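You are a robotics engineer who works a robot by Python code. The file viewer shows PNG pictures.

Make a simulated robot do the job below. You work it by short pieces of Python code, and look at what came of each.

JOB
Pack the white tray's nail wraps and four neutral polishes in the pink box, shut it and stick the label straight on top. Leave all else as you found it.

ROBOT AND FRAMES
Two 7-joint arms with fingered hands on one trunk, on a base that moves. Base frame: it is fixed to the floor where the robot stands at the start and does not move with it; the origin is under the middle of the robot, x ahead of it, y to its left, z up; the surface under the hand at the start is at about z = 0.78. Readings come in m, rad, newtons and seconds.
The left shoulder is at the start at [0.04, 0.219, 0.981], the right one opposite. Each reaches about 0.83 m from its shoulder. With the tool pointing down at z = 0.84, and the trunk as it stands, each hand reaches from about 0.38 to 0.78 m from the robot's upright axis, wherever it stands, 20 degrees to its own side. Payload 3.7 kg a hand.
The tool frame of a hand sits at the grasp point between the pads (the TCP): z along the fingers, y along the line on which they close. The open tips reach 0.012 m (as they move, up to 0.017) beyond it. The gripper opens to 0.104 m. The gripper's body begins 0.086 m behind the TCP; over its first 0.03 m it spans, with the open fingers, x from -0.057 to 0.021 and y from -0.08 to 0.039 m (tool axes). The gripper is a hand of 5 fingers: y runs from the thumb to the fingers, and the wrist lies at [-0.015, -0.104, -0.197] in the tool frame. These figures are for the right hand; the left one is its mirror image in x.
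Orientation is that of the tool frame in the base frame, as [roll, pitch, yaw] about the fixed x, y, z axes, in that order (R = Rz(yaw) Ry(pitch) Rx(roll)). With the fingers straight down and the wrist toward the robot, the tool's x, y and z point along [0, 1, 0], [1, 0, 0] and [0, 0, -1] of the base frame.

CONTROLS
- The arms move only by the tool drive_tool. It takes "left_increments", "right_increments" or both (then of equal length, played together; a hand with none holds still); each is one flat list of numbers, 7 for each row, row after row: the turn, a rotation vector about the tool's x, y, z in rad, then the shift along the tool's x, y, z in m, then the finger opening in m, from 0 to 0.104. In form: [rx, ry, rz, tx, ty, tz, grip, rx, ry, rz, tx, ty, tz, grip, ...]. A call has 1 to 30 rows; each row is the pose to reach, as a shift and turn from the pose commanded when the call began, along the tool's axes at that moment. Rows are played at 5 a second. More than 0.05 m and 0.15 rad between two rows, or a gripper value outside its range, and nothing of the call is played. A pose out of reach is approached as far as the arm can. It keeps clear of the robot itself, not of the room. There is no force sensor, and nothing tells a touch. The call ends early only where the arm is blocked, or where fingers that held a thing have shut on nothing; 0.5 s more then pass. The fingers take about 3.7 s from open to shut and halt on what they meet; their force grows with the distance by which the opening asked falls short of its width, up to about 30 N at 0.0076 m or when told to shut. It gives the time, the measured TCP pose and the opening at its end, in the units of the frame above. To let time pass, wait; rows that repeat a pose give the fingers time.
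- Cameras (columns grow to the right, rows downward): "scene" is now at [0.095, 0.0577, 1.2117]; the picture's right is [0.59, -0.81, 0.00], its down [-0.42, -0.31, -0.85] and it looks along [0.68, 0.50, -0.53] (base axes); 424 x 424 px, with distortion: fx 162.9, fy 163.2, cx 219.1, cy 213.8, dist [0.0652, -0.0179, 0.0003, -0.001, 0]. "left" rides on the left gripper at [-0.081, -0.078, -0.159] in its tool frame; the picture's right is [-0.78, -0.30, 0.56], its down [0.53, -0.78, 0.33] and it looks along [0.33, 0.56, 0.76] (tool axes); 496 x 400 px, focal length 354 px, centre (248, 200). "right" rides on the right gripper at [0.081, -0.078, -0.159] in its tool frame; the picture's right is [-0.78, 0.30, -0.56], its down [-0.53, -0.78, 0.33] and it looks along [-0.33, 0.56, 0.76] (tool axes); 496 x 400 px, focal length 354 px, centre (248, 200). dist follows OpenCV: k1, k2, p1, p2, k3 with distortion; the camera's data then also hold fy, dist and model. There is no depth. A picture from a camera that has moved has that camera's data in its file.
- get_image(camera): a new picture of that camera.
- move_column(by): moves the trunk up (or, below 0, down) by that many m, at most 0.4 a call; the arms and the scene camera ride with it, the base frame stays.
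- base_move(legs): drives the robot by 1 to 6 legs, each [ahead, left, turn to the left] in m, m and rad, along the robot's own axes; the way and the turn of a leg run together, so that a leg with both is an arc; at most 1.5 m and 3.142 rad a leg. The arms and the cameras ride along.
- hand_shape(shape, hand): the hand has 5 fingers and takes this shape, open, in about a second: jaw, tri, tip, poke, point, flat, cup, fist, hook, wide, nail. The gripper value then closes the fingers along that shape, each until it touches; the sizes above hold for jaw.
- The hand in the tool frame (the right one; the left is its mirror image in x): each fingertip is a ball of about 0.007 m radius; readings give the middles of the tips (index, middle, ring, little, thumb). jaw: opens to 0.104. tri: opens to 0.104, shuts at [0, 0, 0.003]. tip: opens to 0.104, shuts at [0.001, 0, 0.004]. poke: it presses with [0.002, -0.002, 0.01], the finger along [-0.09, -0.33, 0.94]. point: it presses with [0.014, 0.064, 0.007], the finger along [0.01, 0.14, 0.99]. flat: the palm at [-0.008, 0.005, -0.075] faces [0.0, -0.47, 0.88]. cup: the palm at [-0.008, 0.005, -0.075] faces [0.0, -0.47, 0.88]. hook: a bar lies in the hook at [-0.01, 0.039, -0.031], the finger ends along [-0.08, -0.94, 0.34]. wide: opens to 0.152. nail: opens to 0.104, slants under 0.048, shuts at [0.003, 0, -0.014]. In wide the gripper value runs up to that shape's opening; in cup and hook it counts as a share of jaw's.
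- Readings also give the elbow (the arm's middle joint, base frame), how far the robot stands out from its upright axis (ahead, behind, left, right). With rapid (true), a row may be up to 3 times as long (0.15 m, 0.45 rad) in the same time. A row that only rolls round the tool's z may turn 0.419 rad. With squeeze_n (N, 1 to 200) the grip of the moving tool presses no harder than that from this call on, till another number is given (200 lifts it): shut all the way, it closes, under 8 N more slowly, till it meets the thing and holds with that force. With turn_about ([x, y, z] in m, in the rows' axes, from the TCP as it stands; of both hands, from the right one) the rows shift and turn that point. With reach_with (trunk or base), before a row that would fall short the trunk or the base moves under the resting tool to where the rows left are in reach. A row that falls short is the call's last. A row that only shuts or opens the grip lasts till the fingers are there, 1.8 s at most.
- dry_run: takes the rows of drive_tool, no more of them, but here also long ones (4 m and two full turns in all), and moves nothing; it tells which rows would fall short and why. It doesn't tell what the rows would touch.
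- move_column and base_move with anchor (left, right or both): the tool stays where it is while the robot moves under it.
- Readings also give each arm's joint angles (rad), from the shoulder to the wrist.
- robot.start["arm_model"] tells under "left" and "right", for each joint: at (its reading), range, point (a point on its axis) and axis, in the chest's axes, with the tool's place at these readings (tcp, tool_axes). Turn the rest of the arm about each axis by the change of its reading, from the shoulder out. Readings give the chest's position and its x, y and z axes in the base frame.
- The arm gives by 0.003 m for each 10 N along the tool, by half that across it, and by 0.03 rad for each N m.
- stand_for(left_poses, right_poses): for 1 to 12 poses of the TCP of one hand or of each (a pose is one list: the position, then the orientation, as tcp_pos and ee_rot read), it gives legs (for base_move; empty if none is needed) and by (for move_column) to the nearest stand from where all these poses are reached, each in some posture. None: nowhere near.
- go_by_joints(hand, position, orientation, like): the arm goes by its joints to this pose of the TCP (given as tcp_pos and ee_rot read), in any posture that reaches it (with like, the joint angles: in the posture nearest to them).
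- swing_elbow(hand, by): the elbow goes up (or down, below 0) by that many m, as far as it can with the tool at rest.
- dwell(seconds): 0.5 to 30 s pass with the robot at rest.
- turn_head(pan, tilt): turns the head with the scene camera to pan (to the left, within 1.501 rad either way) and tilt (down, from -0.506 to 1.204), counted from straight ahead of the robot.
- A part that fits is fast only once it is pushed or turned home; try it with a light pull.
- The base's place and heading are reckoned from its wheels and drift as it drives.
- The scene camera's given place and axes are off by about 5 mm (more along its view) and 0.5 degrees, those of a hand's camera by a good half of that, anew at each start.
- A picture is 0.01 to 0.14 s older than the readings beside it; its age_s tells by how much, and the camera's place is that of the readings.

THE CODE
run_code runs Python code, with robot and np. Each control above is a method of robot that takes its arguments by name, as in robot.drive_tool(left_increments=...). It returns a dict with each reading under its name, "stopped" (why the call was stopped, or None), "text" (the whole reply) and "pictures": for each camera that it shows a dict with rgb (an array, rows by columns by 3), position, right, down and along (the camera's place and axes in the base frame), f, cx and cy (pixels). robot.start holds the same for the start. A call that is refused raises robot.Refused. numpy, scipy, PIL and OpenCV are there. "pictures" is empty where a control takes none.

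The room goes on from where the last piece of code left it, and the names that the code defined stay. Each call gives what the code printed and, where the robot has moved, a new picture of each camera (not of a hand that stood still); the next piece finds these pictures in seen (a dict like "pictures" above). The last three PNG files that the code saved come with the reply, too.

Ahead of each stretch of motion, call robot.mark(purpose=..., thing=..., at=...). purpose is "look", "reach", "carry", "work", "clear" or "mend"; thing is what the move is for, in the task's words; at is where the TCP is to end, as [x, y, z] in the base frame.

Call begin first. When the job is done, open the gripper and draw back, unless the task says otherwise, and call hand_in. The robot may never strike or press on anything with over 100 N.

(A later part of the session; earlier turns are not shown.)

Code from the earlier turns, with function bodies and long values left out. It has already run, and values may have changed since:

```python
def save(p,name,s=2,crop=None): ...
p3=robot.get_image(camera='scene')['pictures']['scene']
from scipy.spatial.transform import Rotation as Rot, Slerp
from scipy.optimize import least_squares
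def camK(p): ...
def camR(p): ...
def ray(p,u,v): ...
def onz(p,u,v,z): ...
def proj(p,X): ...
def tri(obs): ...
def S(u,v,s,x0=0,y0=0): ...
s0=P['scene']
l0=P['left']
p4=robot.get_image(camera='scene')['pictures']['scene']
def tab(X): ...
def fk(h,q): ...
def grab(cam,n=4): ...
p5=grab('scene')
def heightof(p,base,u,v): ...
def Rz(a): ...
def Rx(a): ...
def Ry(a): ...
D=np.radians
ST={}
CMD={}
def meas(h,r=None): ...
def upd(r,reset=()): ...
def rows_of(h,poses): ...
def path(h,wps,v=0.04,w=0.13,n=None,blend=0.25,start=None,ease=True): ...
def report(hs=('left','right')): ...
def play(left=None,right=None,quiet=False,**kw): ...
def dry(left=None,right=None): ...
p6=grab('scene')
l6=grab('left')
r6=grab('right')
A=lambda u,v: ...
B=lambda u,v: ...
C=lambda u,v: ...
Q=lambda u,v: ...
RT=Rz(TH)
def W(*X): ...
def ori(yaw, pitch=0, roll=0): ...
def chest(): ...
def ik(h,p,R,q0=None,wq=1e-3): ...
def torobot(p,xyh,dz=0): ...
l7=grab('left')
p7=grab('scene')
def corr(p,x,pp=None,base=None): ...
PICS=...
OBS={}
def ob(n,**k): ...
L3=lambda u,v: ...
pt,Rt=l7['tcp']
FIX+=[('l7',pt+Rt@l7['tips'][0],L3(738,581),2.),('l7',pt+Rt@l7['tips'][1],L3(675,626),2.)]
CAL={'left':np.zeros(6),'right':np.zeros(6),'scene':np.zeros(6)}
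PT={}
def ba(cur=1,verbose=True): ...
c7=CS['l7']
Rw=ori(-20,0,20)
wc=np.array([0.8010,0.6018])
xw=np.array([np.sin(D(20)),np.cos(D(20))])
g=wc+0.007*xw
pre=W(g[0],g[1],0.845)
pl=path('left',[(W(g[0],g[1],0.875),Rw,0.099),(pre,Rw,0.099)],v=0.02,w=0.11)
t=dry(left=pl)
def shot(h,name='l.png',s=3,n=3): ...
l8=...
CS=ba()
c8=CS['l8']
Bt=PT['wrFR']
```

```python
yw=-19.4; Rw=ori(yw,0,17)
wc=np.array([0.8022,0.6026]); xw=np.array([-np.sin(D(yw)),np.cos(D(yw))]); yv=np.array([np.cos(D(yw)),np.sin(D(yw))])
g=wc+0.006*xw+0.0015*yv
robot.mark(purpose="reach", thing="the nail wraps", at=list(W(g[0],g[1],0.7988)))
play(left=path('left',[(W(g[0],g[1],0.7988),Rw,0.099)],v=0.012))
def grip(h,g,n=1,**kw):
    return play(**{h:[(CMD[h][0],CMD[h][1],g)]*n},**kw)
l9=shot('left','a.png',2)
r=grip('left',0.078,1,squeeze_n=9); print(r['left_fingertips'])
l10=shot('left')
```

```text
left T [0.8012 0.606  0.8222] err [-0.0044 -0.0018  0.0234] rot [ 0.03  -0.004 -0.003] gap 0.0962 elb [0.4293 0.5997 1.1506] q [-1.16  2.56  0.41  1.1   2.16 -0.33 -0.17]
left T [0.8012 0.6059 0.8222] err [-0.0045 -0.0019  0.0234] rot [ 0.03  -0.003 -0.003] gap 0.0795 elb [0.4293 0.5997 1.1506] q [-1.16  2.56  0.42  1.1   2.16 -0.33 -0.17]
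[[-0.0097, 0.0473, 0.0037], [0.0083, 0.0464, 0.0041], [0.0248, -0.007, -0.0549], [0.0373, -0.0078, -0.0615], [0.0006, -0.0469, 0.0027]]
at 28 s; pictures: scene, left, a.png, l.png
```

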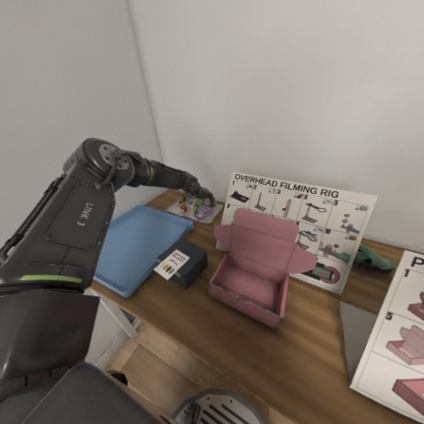

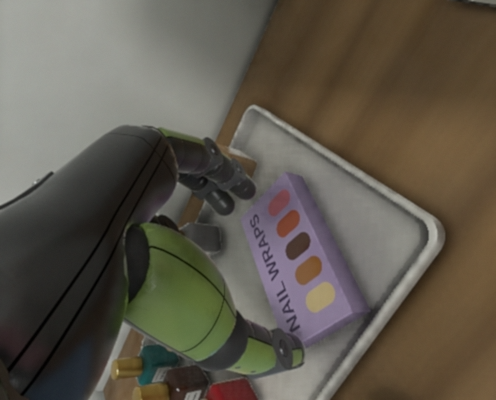

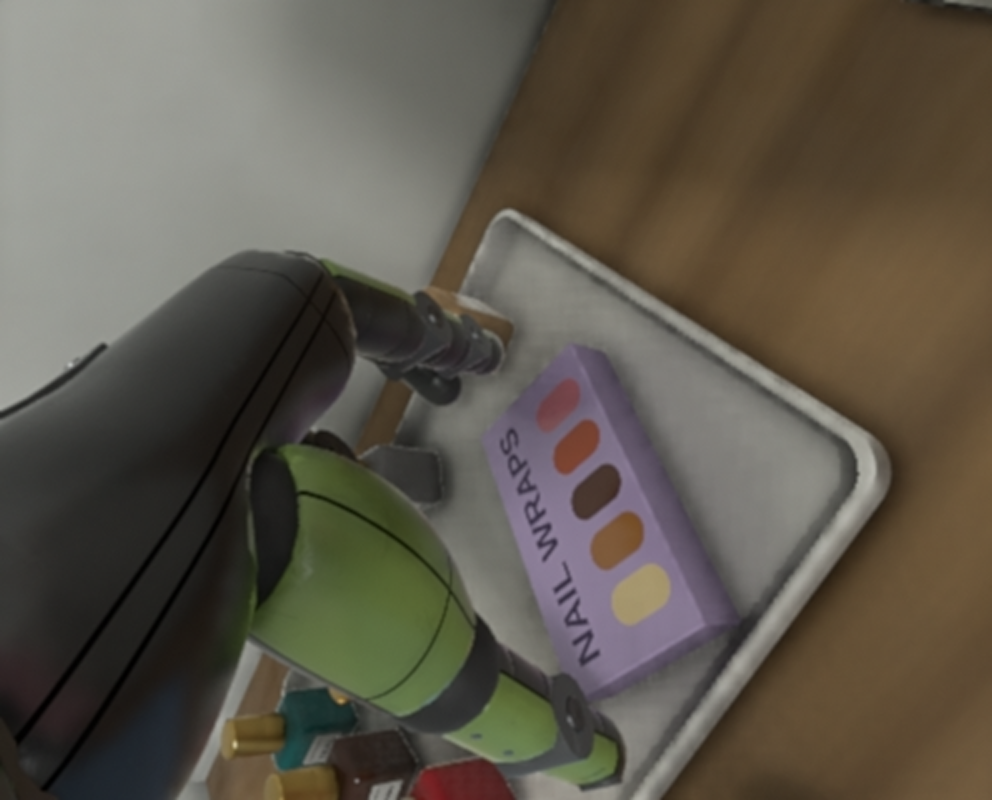

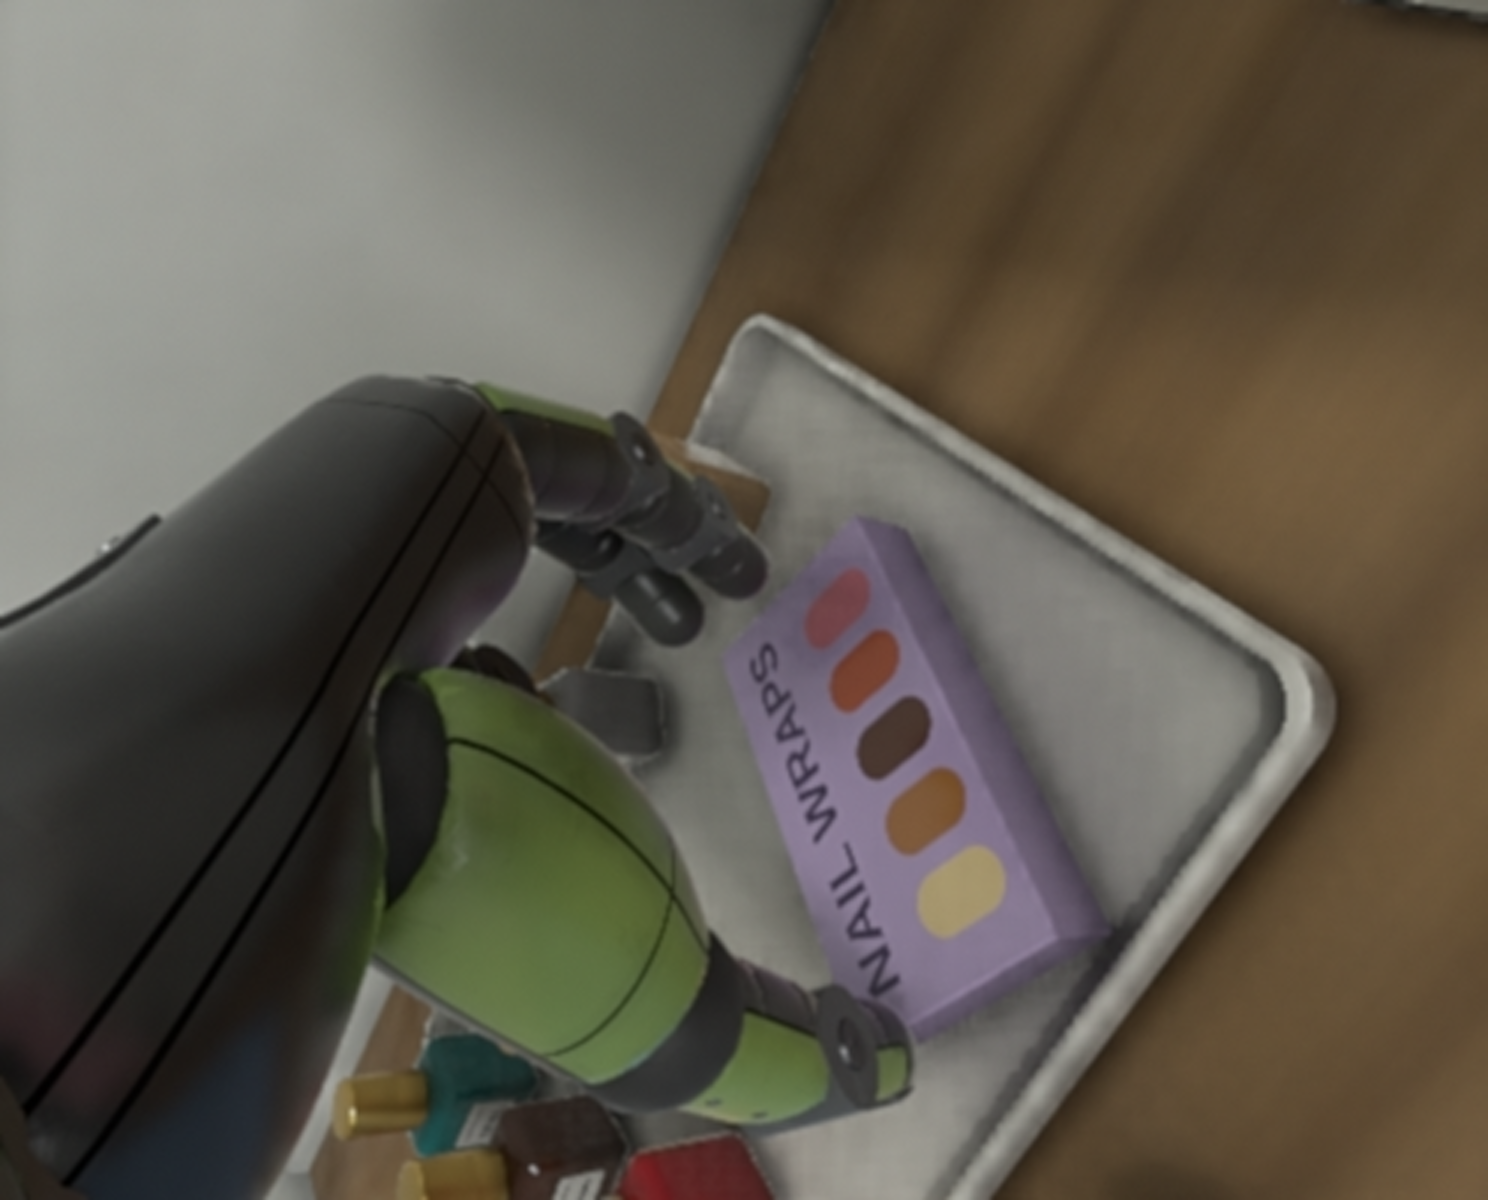

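```python
print(ST['text'][:300]); print(ST['text'][-400:])
oldcmd=CMD['left']
t=robot.dry_run(left_increments=[0,0,0,0,0,0,0.099])['text']; print(t)
p_,R_=meas('left'); print(p_+np.array(ST['left_fingertips'])@R_.T)
upd(ST,('left',))
dry(left=path('left',[(oldcmd[0],oldcmd[1],0.099)],v=0.012))
# second sheet
X,e=tri([(CS['p6'],*S(1213,752,3)),(r6,165,59)]); print('sheet2 TL',tab(X),e)
X,e=tri([(CS['p6'],*S(1050,1160,3)),(r6,1,312)]); print('sheet2 BL',tab(X),e)
print(tab(ST['right_tcp_pos']))
```

```text
clock: 27.9
left_tcp_pos: [0.645, 0.77, 0.8222]
left_ee_rot: [-3.141, -0.327, 1.455]
left_finger_gap: 0.0795
left_shape: tri
left_fingertips: [[-0.0097, 0.0473, 0.0037], [0.0083, 0.0464, 0.0041], [0.0248, -0.007, -0.0549], [0.0373, -0.0078, -0.0615], [0.0006, -0.0469, 0.0027]]
left_joint angles: [-1
7, 1.742, -2.128]
right_elbow: [0.307, -0.2397, 1.1134]
left joints allow a turn about the tool's z of: [0.0, 0.0]
trunk travel left (down, up): [-0.298, 0.174]
robot x, y, heading: [0.0807, 0.2458, 0.215]
stands out: [0.74, 0.4, 0.46, 0.59]
chest position: [0.0785, 0.2394, 1.0594]
chest axes: [[0.977, 0.2132, -0.0014], [-0.2132, 0.977, 0.0002], [0.0014, 0.0001, 1.0]]
head pan, tilt: [0.45, 0.649]
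every row is in reach
left fingertips at the last pose, as now bent (base frame): [[0.692, 0.759, 0.816], [0.693, 0.776, 0.822], [0.639, 0.779, 0.883], [0.64, 0.788, 0.893], [0.599, 0.778, 0.82]]
[[0.6911 0.7566 0.8156]
 [0.6921 0.7738 0.821 ]
 [0.6388 0.7766 0.8822]
 [0.6391 0.7864 0.8924]
 [0.5986 0.7768 0.8199]]
left hand would fall short: row 2, 3, 4 (row 2: joint 1, 2 at its end (1 is at the shoulder); short by 0.009 m and 0.017 rad; another posture of the arm reaches the last pose; with reach_with the robot looks for a place from which the rows are in reach)
left fingertips at the last pose, as now bent (base frame): [[0.696, 0.762, 0.793], [0.696, 0.779, 0.798], [0.644, 0.783, 0.859], [0.644, 0.793, 0.869], [0.603, 0.781, 0.796]]
sheet2 TL [0.5653 0.0382 1.0451] [array([-0.1, -0.8]), array([-0.8,  2.2])]
sheet2 BL [0.4161 0.0382 0.7799] [array([-0.8, -1.7]), array([-0.2,  2.6])]
[ 0.4583 -0.0575  1.0613]
at 28 s; pictures: scene
```

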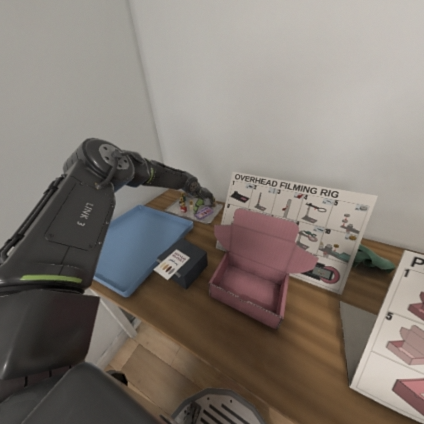

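```python
robot.mark(purpose="mend", thing="the nail wraps", at=list(W(g[0],g[1],0.7988)))
r=upd(robot.move_column(by=-0.07,anchor='both'),('left','right')); print(r['stopped'],r['chest position']); report()
def ok(h,tol=0.004):
    e=np.linalg.norm(meas(h)[0]-CMD[h][0])
    if e>tol: raise RuntimeError('short by %.4f'%e)
def go(left=None,right=None,tol=0.005,**kw):
    a={}
    for h,ps in (('left',left),('right',right)):
        if ps:
            if len(ps)>30: ps=[ps[i] for i in np.linspace(0,len(ps)-1,30).round().astype(int)]
            a[h+'_increments']=rows_of(h,ps)
    t=robot.dry_run(**a)['text']
    if 'fall short' in t: raise RuntimeError(t)
    r=play(left=left,right=right,**kw)
    for h,ps in (('left',left),('right',right)):
        if ps: ok(h,tol)
    return r
pl=[(W(g[0],g[1],z),Rw,0.101) for z in (0.822,0.820,0.818,0.815,0.809,0.802,0.7988)]
r=go(left=pl); print(r['left_fingertips'])
l9=shot('left')
def cc(p,h): return corr(p,CAL[h])
c9=cc(l9,'left')
print([ (proj(c9,PT[n])[0]+.5)*3-.5 for n in ('wrBR','wrBL','wrFL','wrFR')])
```

```text
None [0.0789, 0.2416, 0.9909]
left T [0.8015 0.6059 0.8225] err [0. 0. 0.] rot [0. 0. 0.] gap 0.0799 elb [0.411  0.6059 1.1144] q [-1.03  2.54  0.46  1.1   2.17 -0.48 -0.22]
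right T [ 0.4583 -0.0575  1.0614] err [0. 0. 0.] rot [0. 0. 0.] gap 0.1036 elb [ 0.2729 -0.2903  1.0783] q [ 2.19  1.18 -1.17  2.12 -1.38  1.89 -2.16]
left T [0.8052 0.6081 0.7998] err [-0.0004  0.0004  0.001 ] rot [-0.004  0.003  0.004] gap 0.0977 elb [0.4172 0.6087 1.0936] q [-1.1   2.52  0.51  1.05  2.2  -0.48 -0.26]
[[-0.0082, 0.057, 0.0035], [0.0093, 0.0578, 0.0033], [0.0248, -0.007, -0.0549], [0.0373, -0.0078, -0.0615], [0.0004, -0.0585, 0.0019]]
[array([793.1332, 492.2052]), array([645.6125, 642.8078]), array([ 779.7316, 1076.1537]), array([991.0112, 951.2023])]
at 31 s; pictures: scene, left, l.png
```

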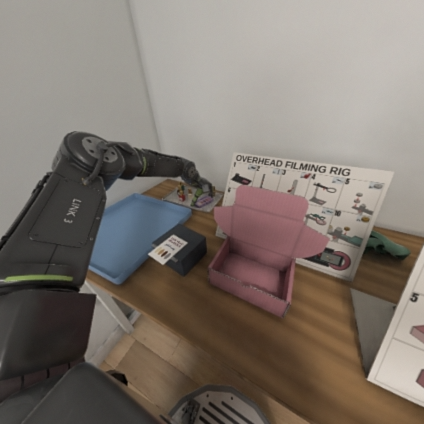

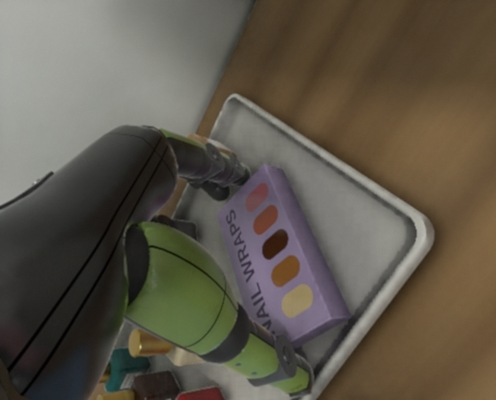

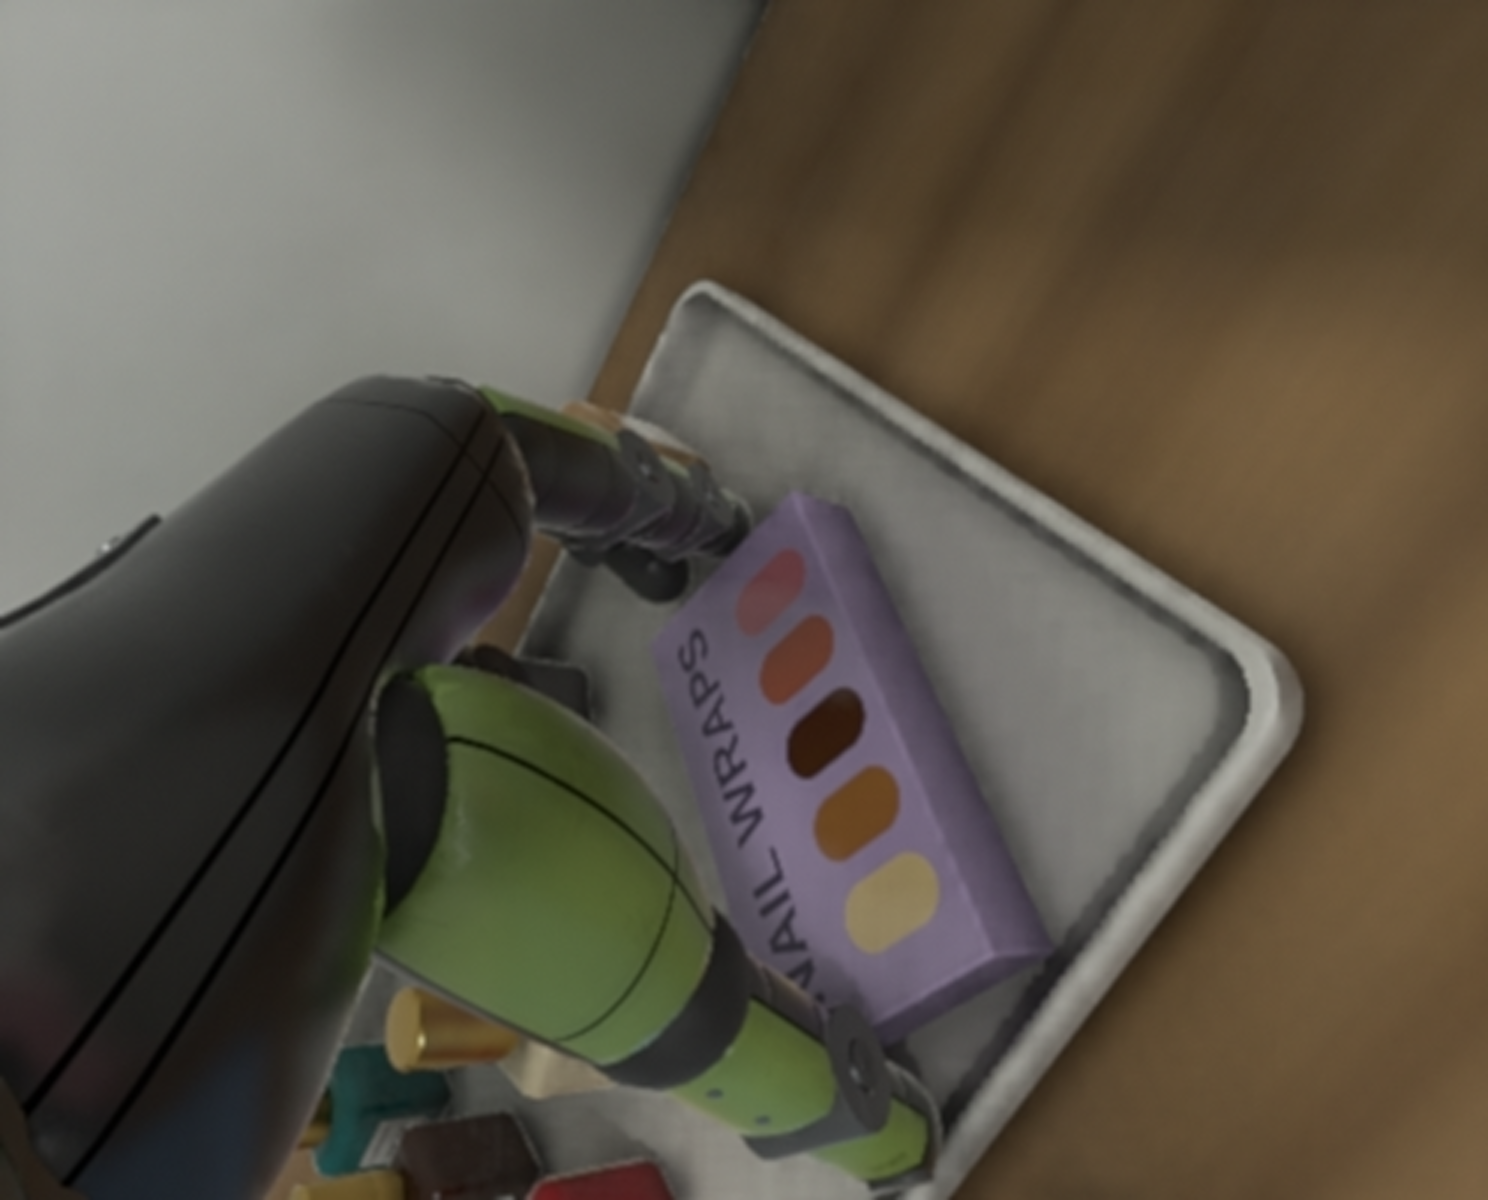

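```python
robot.mark(purpose="reach", thing="the nail wraps", at=list(CMD['left'][0]))
r=grip('left',0.075,1,squeeze_n=9); print(r['left_fingertips'])
l10=shot('left','l.png',2)
p10=grab('scene'); save(p10,'s.png',7,(145,175,335,325))
```

```text
left T [0.8054 0.6093 0.7996] err [-0.0002  0.0015  0.0008] rot [-0.003  0.007  0.004] gap 0.0932 elb [0.4172 0.6087 1.0936] q [-1.11  2.53  0.51  1.05  2.2  -0.49 -0.26]
[[-0.0087, 0.0506, 0.0045], [0.009, 0.0523, 0.0043], [0.0258, -0.0072, -0.0599], [0.036, -0.007, -0.0648], [0.0001, -0.0563, 0.0039]]
at 32 s; pictures: scene, left, l.png, s.png
```

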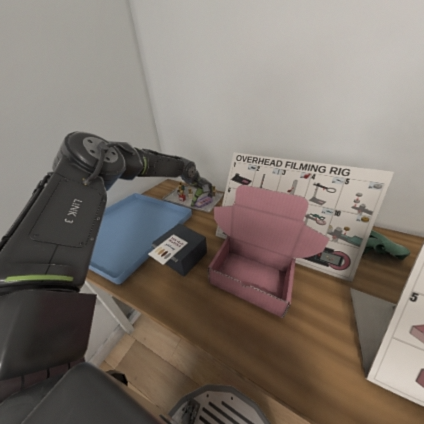

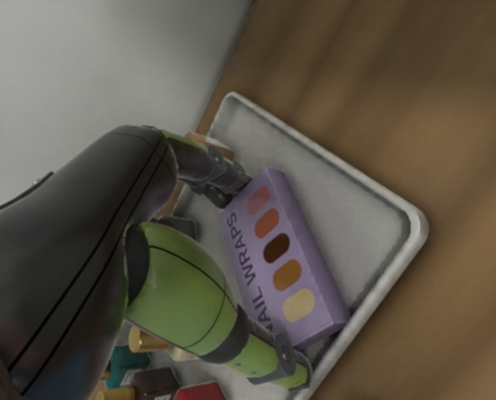

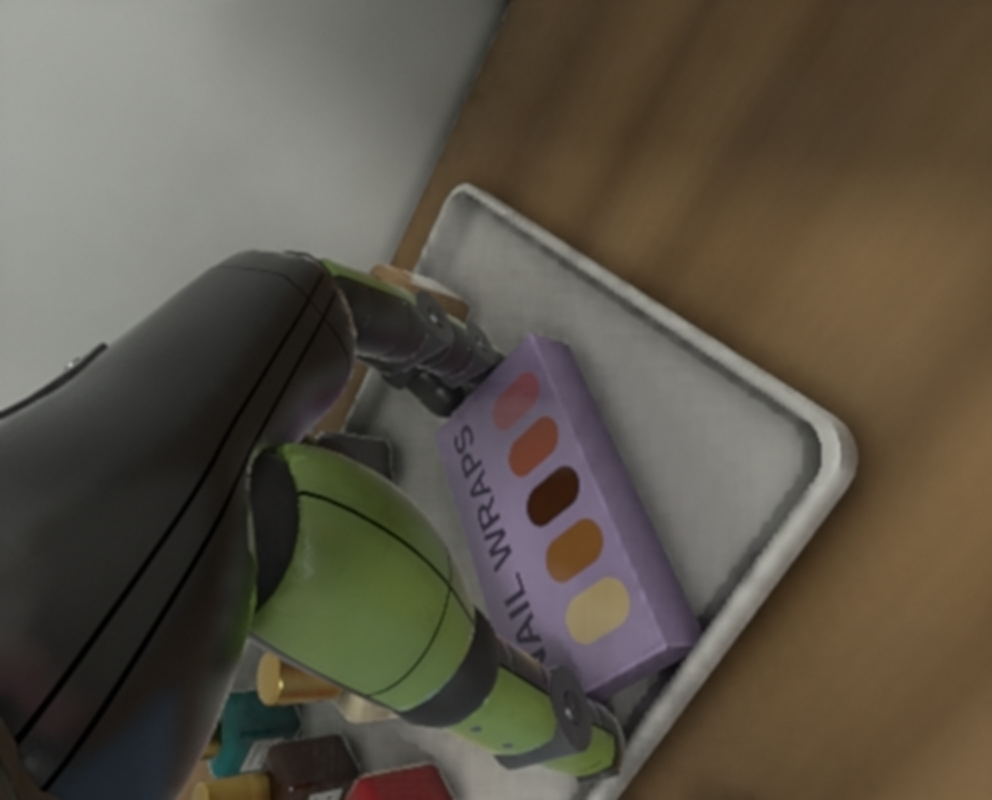

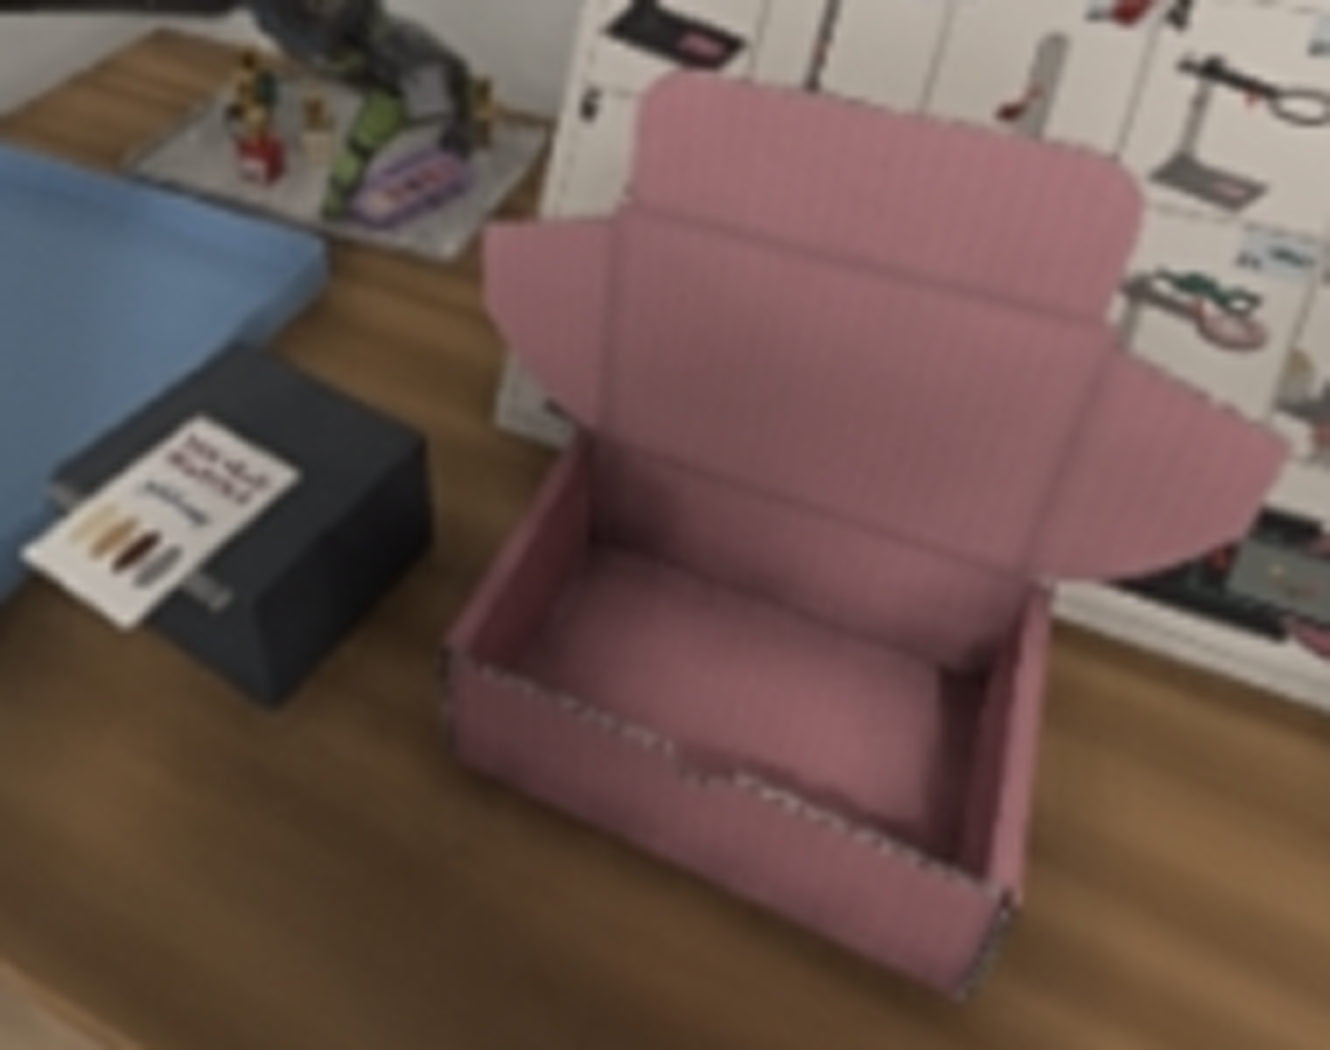

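```python
robot.mark(purpose="carry", thing="the nail wraps", at=list(W(0.535,0.288,0.80)))
r=go(left=path('left',[(W(g[0],g[1],0.83),Rw,0.075),(W(g[0]-0.015,g[1],0.87),Rw,0.075)],v=0.016)); print(r['left_fingertips'])
l11=shot('left','l.png',2)
Rp=ori(-90,0,17)
pl=path('left',[(W(0.70,0.61,0.915),ori(-30,0,17),0.075),(W(0.51,0.54,0.915),ori(-65,0,17),0.075),(W(0.51,0.30,0.90),Rp,0.075)],v=0.04,w=0.12)
print(len(pl)); dry(left=pl+[(W(0.535,0.288,0.80),Rp,0.075)])
q=ST['left_joint angles']
for x in pl[::2]+[(W(0.535,0.288,0.80),Rp,0.075)]:
    q,e,pts=ik('left',x[0],x[1],q); print(tab(x[0]),q.round(2),round(e,4),pts[3],pts[5],'cam',tab(x[0]+x[1]@[-0.081,-0.078,-0.159]))
```

```text
left T [0.7918 0.6106 0.8702] err [0.0012 0.0028 0.0002] rot [-0.005  0.001  0.002] gap 0.087 elb [0.3885 0.6192 1.1252] q [-0.94  2.48  0.54  1.12  2.14 -0.62 -0.23]
[[-0.0096, 0.0475, 0.0046], [0.0077, 0.0492, 0.004], [0.0251, -0.0039, -0.0648], [0.0368, -0.0056, -0.0699], [0.0011, -0.0516, 0.0023]]
16
every row is in reach
left fingertips at the last pose, as now bent (base frame): [[0.461, 0.354, 0.795], [0.477, 0.356, 0.8], [0.461, 0.407, 0.871], [0.47, 0.411, 0.879], [0.447, 0.453, 0.799]]
[0.7786 0.6081 0.876 ] [-0.9   2.45  0.52  1.19  2.12 -0.61 -0.24] 0.0 [0.3803 0.627  1.1343] [0.6655 0.6047 1.069 ] cam [0.6616 0.5199 1.0043]
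[0.7182 0.6079 0.9039] [-0.67  2.28  0.47  1.45  2.06 -0.66 -0.31] 0.0 [0.3208 0.6663 1.1494] [0.6057 0.619  1.0969] cam [0.591  0.5354 1.0322]
[0.6475 0.5907 0.915 ] [-0.43  2.08  0.43  1.71  2.   -0.76 -0.44] 0.0 [0.2587 0.7059 1.1319] [0.5395 0.624  1.108 ] cam [0.5084 0.545  1.0434]
[0.5781 0.5627 0.9149] [-0.2   1.85  0.4   1.94  1.96 -0.94 -0.56] 0.0 [0.2125 0.7365 1.0816] [0.4803 0.6195 1.1079] cam [0.4322 0.5496 1.0432]
[0.5309 0.5191 0.9132] [-0.12  1.74  0.42  2.1   1.98 -1.04 -0.62] 0.0 [0.2005 0.7451 1.0523] [0.4464 0.5941 1.1063] cam [0.3854 0.5352 1.0416]
[0.5108 0.4566 0.9098] [-0.23  1.87  0.5   2.21  2.08 -0.9  -0.66] 0.0 [0.2159 0.7338 1.0887] [0.4397 0.5445 1.1028] cam [0.3699 0.4963 1.0381]
[0.51   0.3805 0.905 ] [-0.44  2.12  0.66  2.24  2.18 -0.69 -0.67] 0.0 [0.2637 0.6981 1.1432] [0.4519 0.4775 1.0981] cam [0.376  0.4396 1.0334]
[0.51   0.3134 0.9008] [-0.59  2.32  0.8   2.21  2.24 -0.57 -0.67] 0.0 [0.3116 0.6548 1.1727] [0.4641 0.4168 1.0939] cam [0.3842 0.3884 1.0292]
[0.535 0.288 0.8  ] [-0.83  2.51  0.67  2.16  1.99 -0.25 -0.58] 0.0 [0.3795 0.6079 1.1578] [0.4917 0.3924 0.993 ] cam [0.4111 0.366  0.9284]
at 34 s; pictures: scene, left, l.png
```

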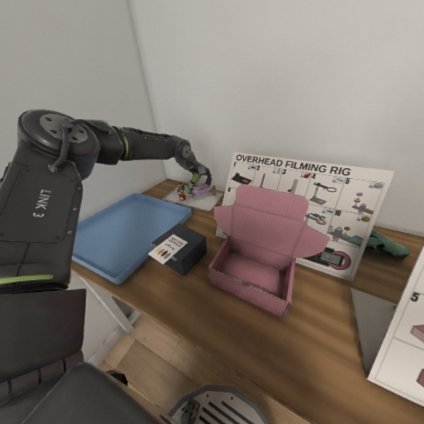

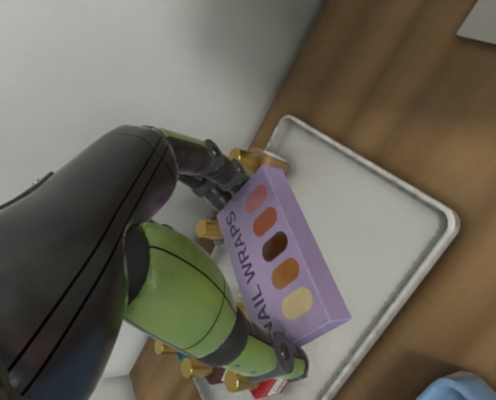

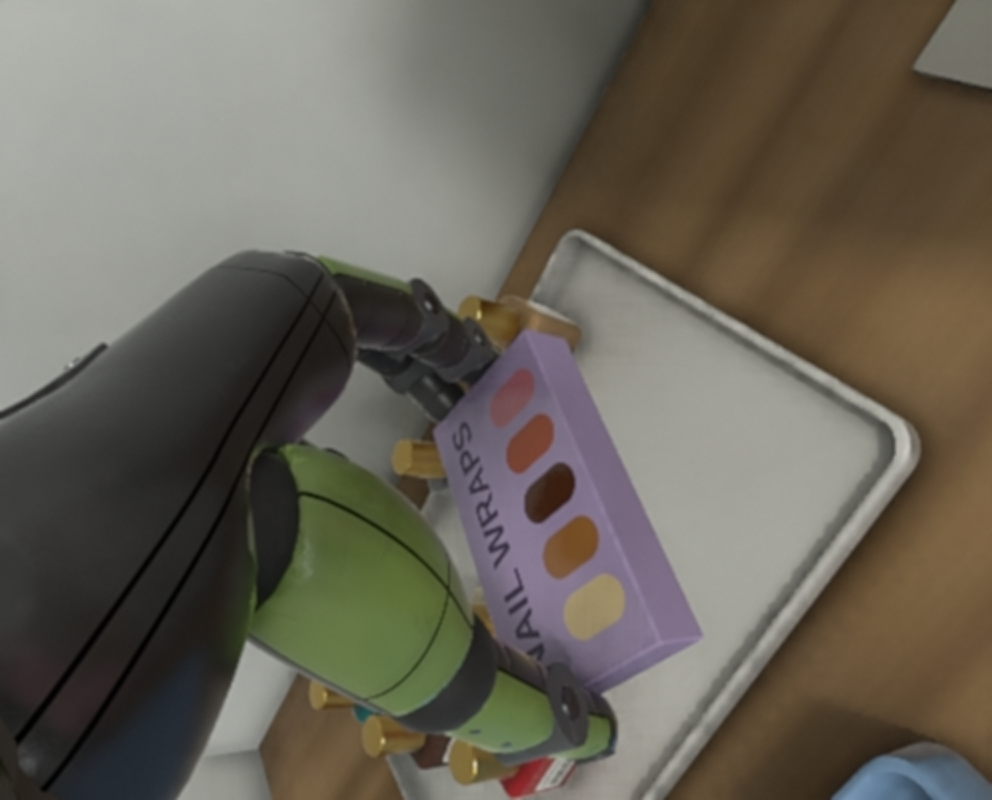

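```python
r=go(left=pl); print(r['left_fingertips'])
l12=shot('left')
p12=grab('scene'); save(p12,'s.png',3)
```

```text
left T [0.5097 0.3011 0.9016] err [-0.0003  0.0011  0.0016] rot [-0.002  0.    -0.002] gap 0.0879 elb [0.3209 0.6424 1.1793] q [-0.59  2.37  0.8   2.19  2.3  -0.55 -0.72]
[[-0.0096, 0.0475, 0.0046], [0.0095, 0.0477, 0.0044], [0.0251, -0.0039, -0.0648], [0.0368, -0.0056, -0.0699], [-0.0001, -0.0522, 0.0029]]
at 39 s; pictures: scene, left, l.png, s.png
```

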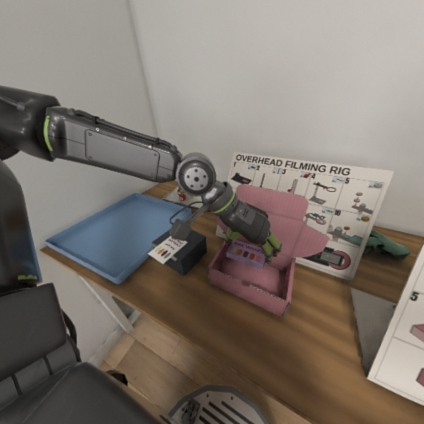

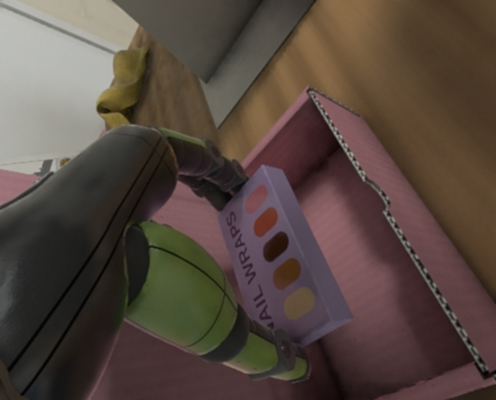

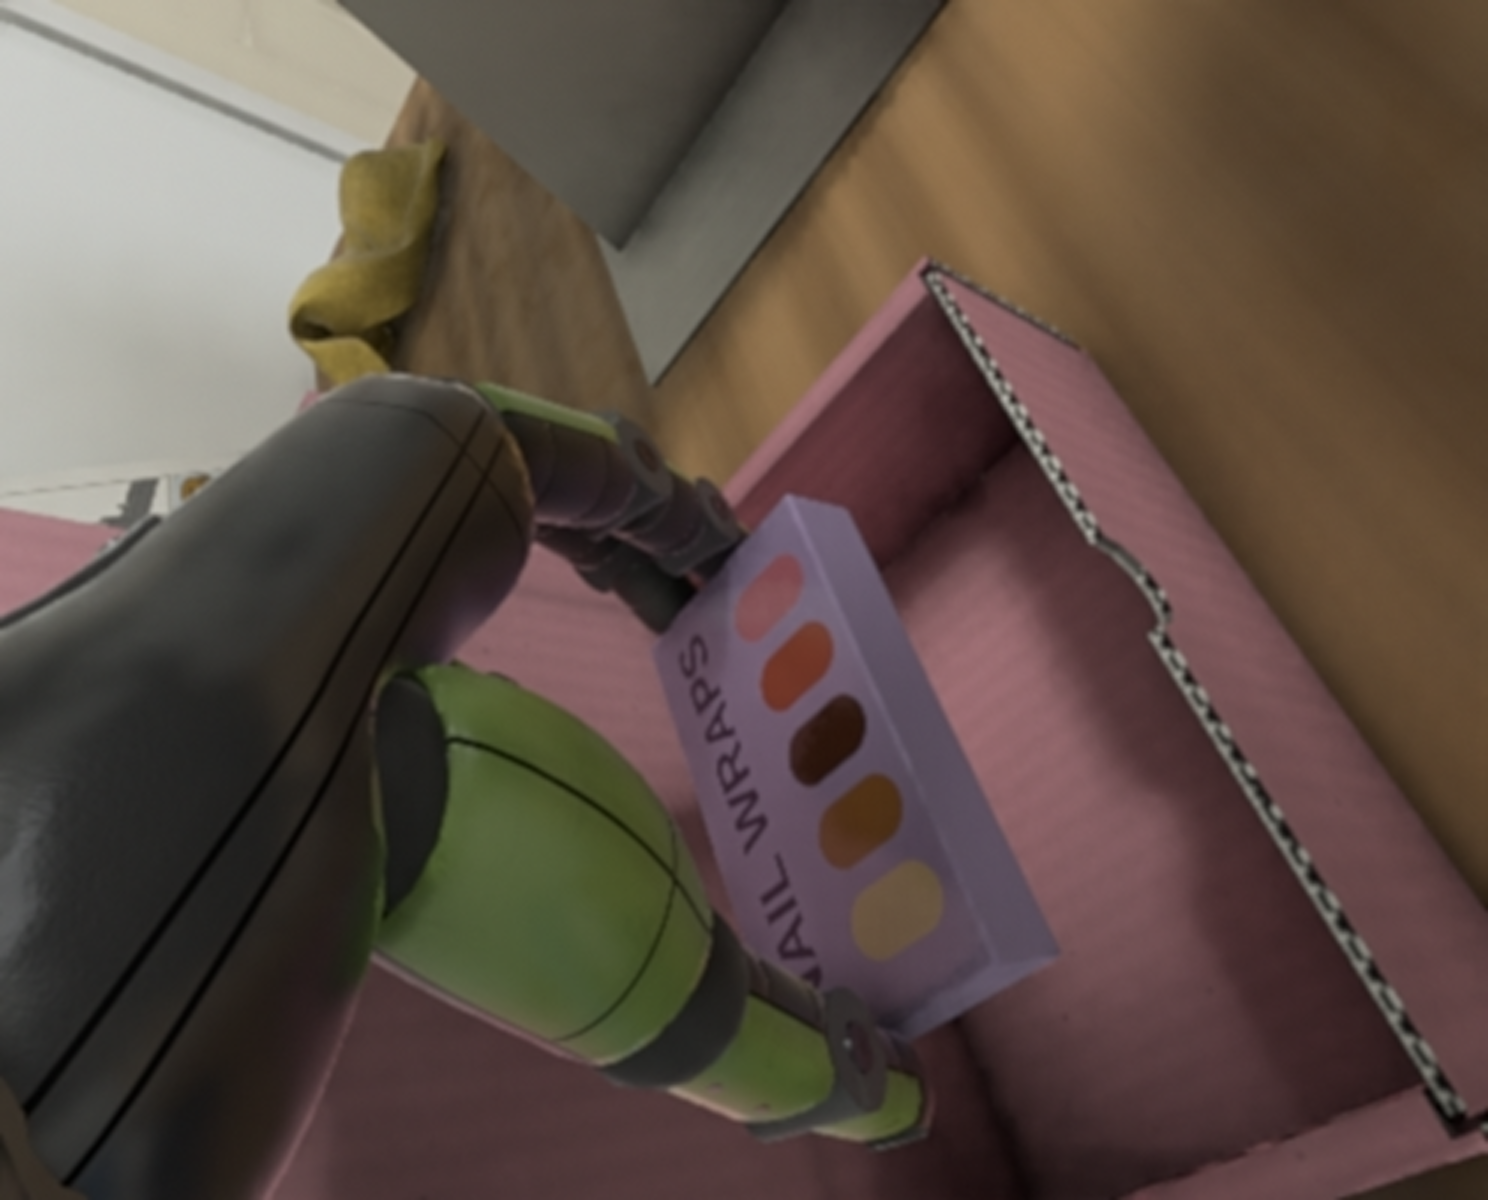

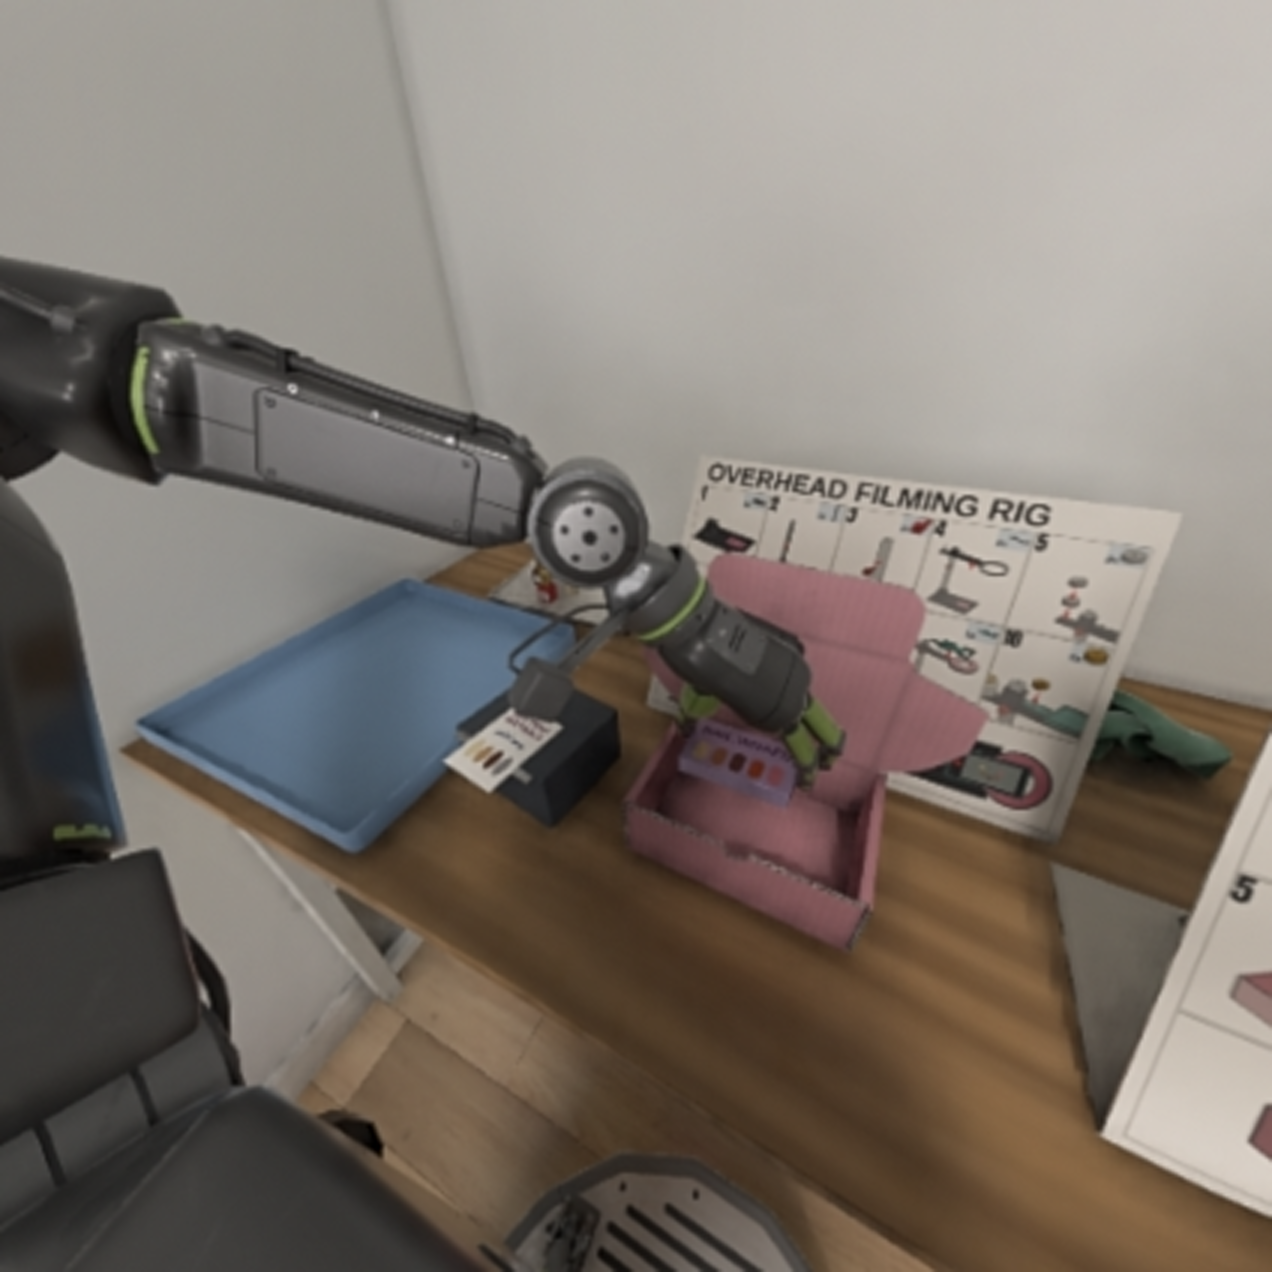

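```python
PICS['l12']=(l12,'left',1); PICS['p10']=(p10,'scene',1)
E=lambda u,v:S(u,v,7,145,175)
ob('FRt',l12=L3(928,257),p10=E(1022,897)); ob('FRb',l12=L3(1083,347),p10=E(966,1000)); ob('FLt',l12=L3(1490,1143),p10=E(443,648)); ob('FLb',p10=E(450,757))
ob('notchR',l12=L3(1097,540),l0=S(828,420,2)); ob('notchL',l12=L3(1157,635),l0=S(783,460,2))
ob('BLt',p10=E(578,432)); ob('BRt',p10=E(1053,592)); ob('lidTL',p10=E(617,205)); ob('lidTR',p10=E(1115,327)); ob('flapR',p10=E(1290,443)); ob('flapL',p10=E(484,228))
OBS.pop('BRi')
CS=ba(verbose=False)
for n in ('FLt','FRt','FLb','FRb','BLt','BRt','notchL','notchR','lidTL','lidTR','flapL','flapR','tan','grey','cream','brown','wrBR','wrFR'): print(n,tab(PT[n]))
c=CS['l12']
print('floor/back',[tab(onz(c,*L3(*uv),0.785)) for uv in [(960,1020),(1025,1195)]],'floor/right',[tab(onz(c,*L3(*uv),0.785)) for uv in [(885,565),(1015,440)]])
print('top right inner',[tab(onz(c,*L3(*uv),0.85)) for uv in [(737,505),(930,292)]],'left inner',[tab(onz(c,*L3(*uv),0.85)) for uv in [(1125,1198),(1425,1085)]])
Lw,Ww,Hw=0.089,0.0487,0.015
M=np.array([[-Ww/2,-Lw/2,0],[Ww/2,-Lw/2,0],[-Ww/2,Lw/2,0],[-Ww/2,-Lw/2,-Hw],[-Ww/2,Lw/2,-Hw]])
U=np.array([L3(*u) for u in [(788,493),(653,650),(996,962),(846,506),(1061,956)]])
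def f(x): return np.ravel(proj(c,(M@Rot.from_rotvec(x[3:]).as_matrix().T+x[:3])@RT.T)-U)
s=least_squares(f,[0.505,0.30,0.90,0,0,0]); print(s.x[:3],np.degrees(s.x[3:]),s.fun)
```

```text
left [-0.0007  0.0043  0.0031  0.0032  0.0016 -0.0024] +- [0.0011 0.0009 0.0017 0.0026 0.0027 0.0028]
right [-0. -0. -0. -0.  0. -0.] +- [0.003 0.003 0.003 0.005 0.005 0.005]
scene [-0.0003  0.0017  0.0039  0.0123  0.0097  0.0016] +- [0.0023 0.002  0.0014 0.0033 0.0032 0.0022]
base [ 0.0011 -0.001  -0.0003] cost 60.698671790274965
fix l7 [-0.3162  1.0588]
fix l7 [ 0.2394 -0.1514]
FLt [0.4546 0.3881 0.8474]
FRt [0.4516 0.1897 0.8486]
FLb [0.4546 0.3875 0.779 ]
FRb [0.4506 0.192  0.7846]
BLt [0.586  0.3867 0.8448]
BRt [0.5771 0.1906 0.8515]
notchL [0.454  0.3017 0.8497]
notchR [0.455  0.2771 0.8467]
lidTL [0.585  0.3777 0.9706]
lidTR [0.5814 0.2019 0.9721]
flapL [0.5885 0.4341 0.9408]
flapR [0.5794 0.1442 0.9457]
tan [0.8901 0.5891 0.8347]
grey [0.8874 0.6564 0.8342]
cream [0.8199 0.6838 0.8344]
brown [0.8232 0.7464 0.8335]
wrBR [0.8367 0.5658 0.7982]
wrFR [0.7528 0.5952 0.7996]
floor/back [array([0.5792, 0.3264, 0.785 ]), array([0.5812, 0.369 , 0.785 ])] floor/right [array([0.5379, 0.1989, 0.785 ]), array([0.481, 0.199, 0.785])]
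top right inner [array([0.5323, 0.1981, 0.85  ]), array([0.455 , 0.1997, 0.85  ])] left inner [array([0.5107, 0.3786, 0.85  ]), array([0.4569, 0.3794, 0.85  ])]
[0.5029 0.3047 0.9014] [-0.2212  2.3262 -0.1836] [-0.2831 -0.3275  0.0499 -0.2735 -0.1095  0.1578  0.1353  0.628   0.2036 -0.1936]
at 39 s; pictures: none, as the robot has not moved
```

```python
Rp=ori(-90.7,0,19)
robot.mark(purpose="carry", thing="the nail wraps", at=list(W(0.539,0.2845,0.799)))
pl=path('left',[(W(0.533,0.2855,0.865),Rp,0.075),(W(0.539,0.2845,0.825),Rp,0.075),(W(0.539,0.2845,0.799),Rp,0.075)],v=0.014)
r=go(left=pl); print(r['left_fingertips'])
l13=shot('left','l.png',2)
p13=grab('scene'); save(p13,'s.png',7,(145,175,335,325))
```

```text
left T [0.5393 0.2866 0.8004] err [0.0003 0.0021 0.0014] rot [-0.004 -0.001  0.001] gap 0.0885 elb [0.3801 0.6167 1.1458] q [-0.87  2.48  0.72  2.17  1.82 -0.27 -0.45]
[[-0.0086, 0.0481, 0.0046], [0.0095, 0.0477, 0.0044], [0.0251, -0.0039, -0.0648], [0.0368, -0.0056, -0.0699], [0.0007, -0.0529, 0.0032]]
at 41 s; pictures: scene, left, l.png, s.png
```

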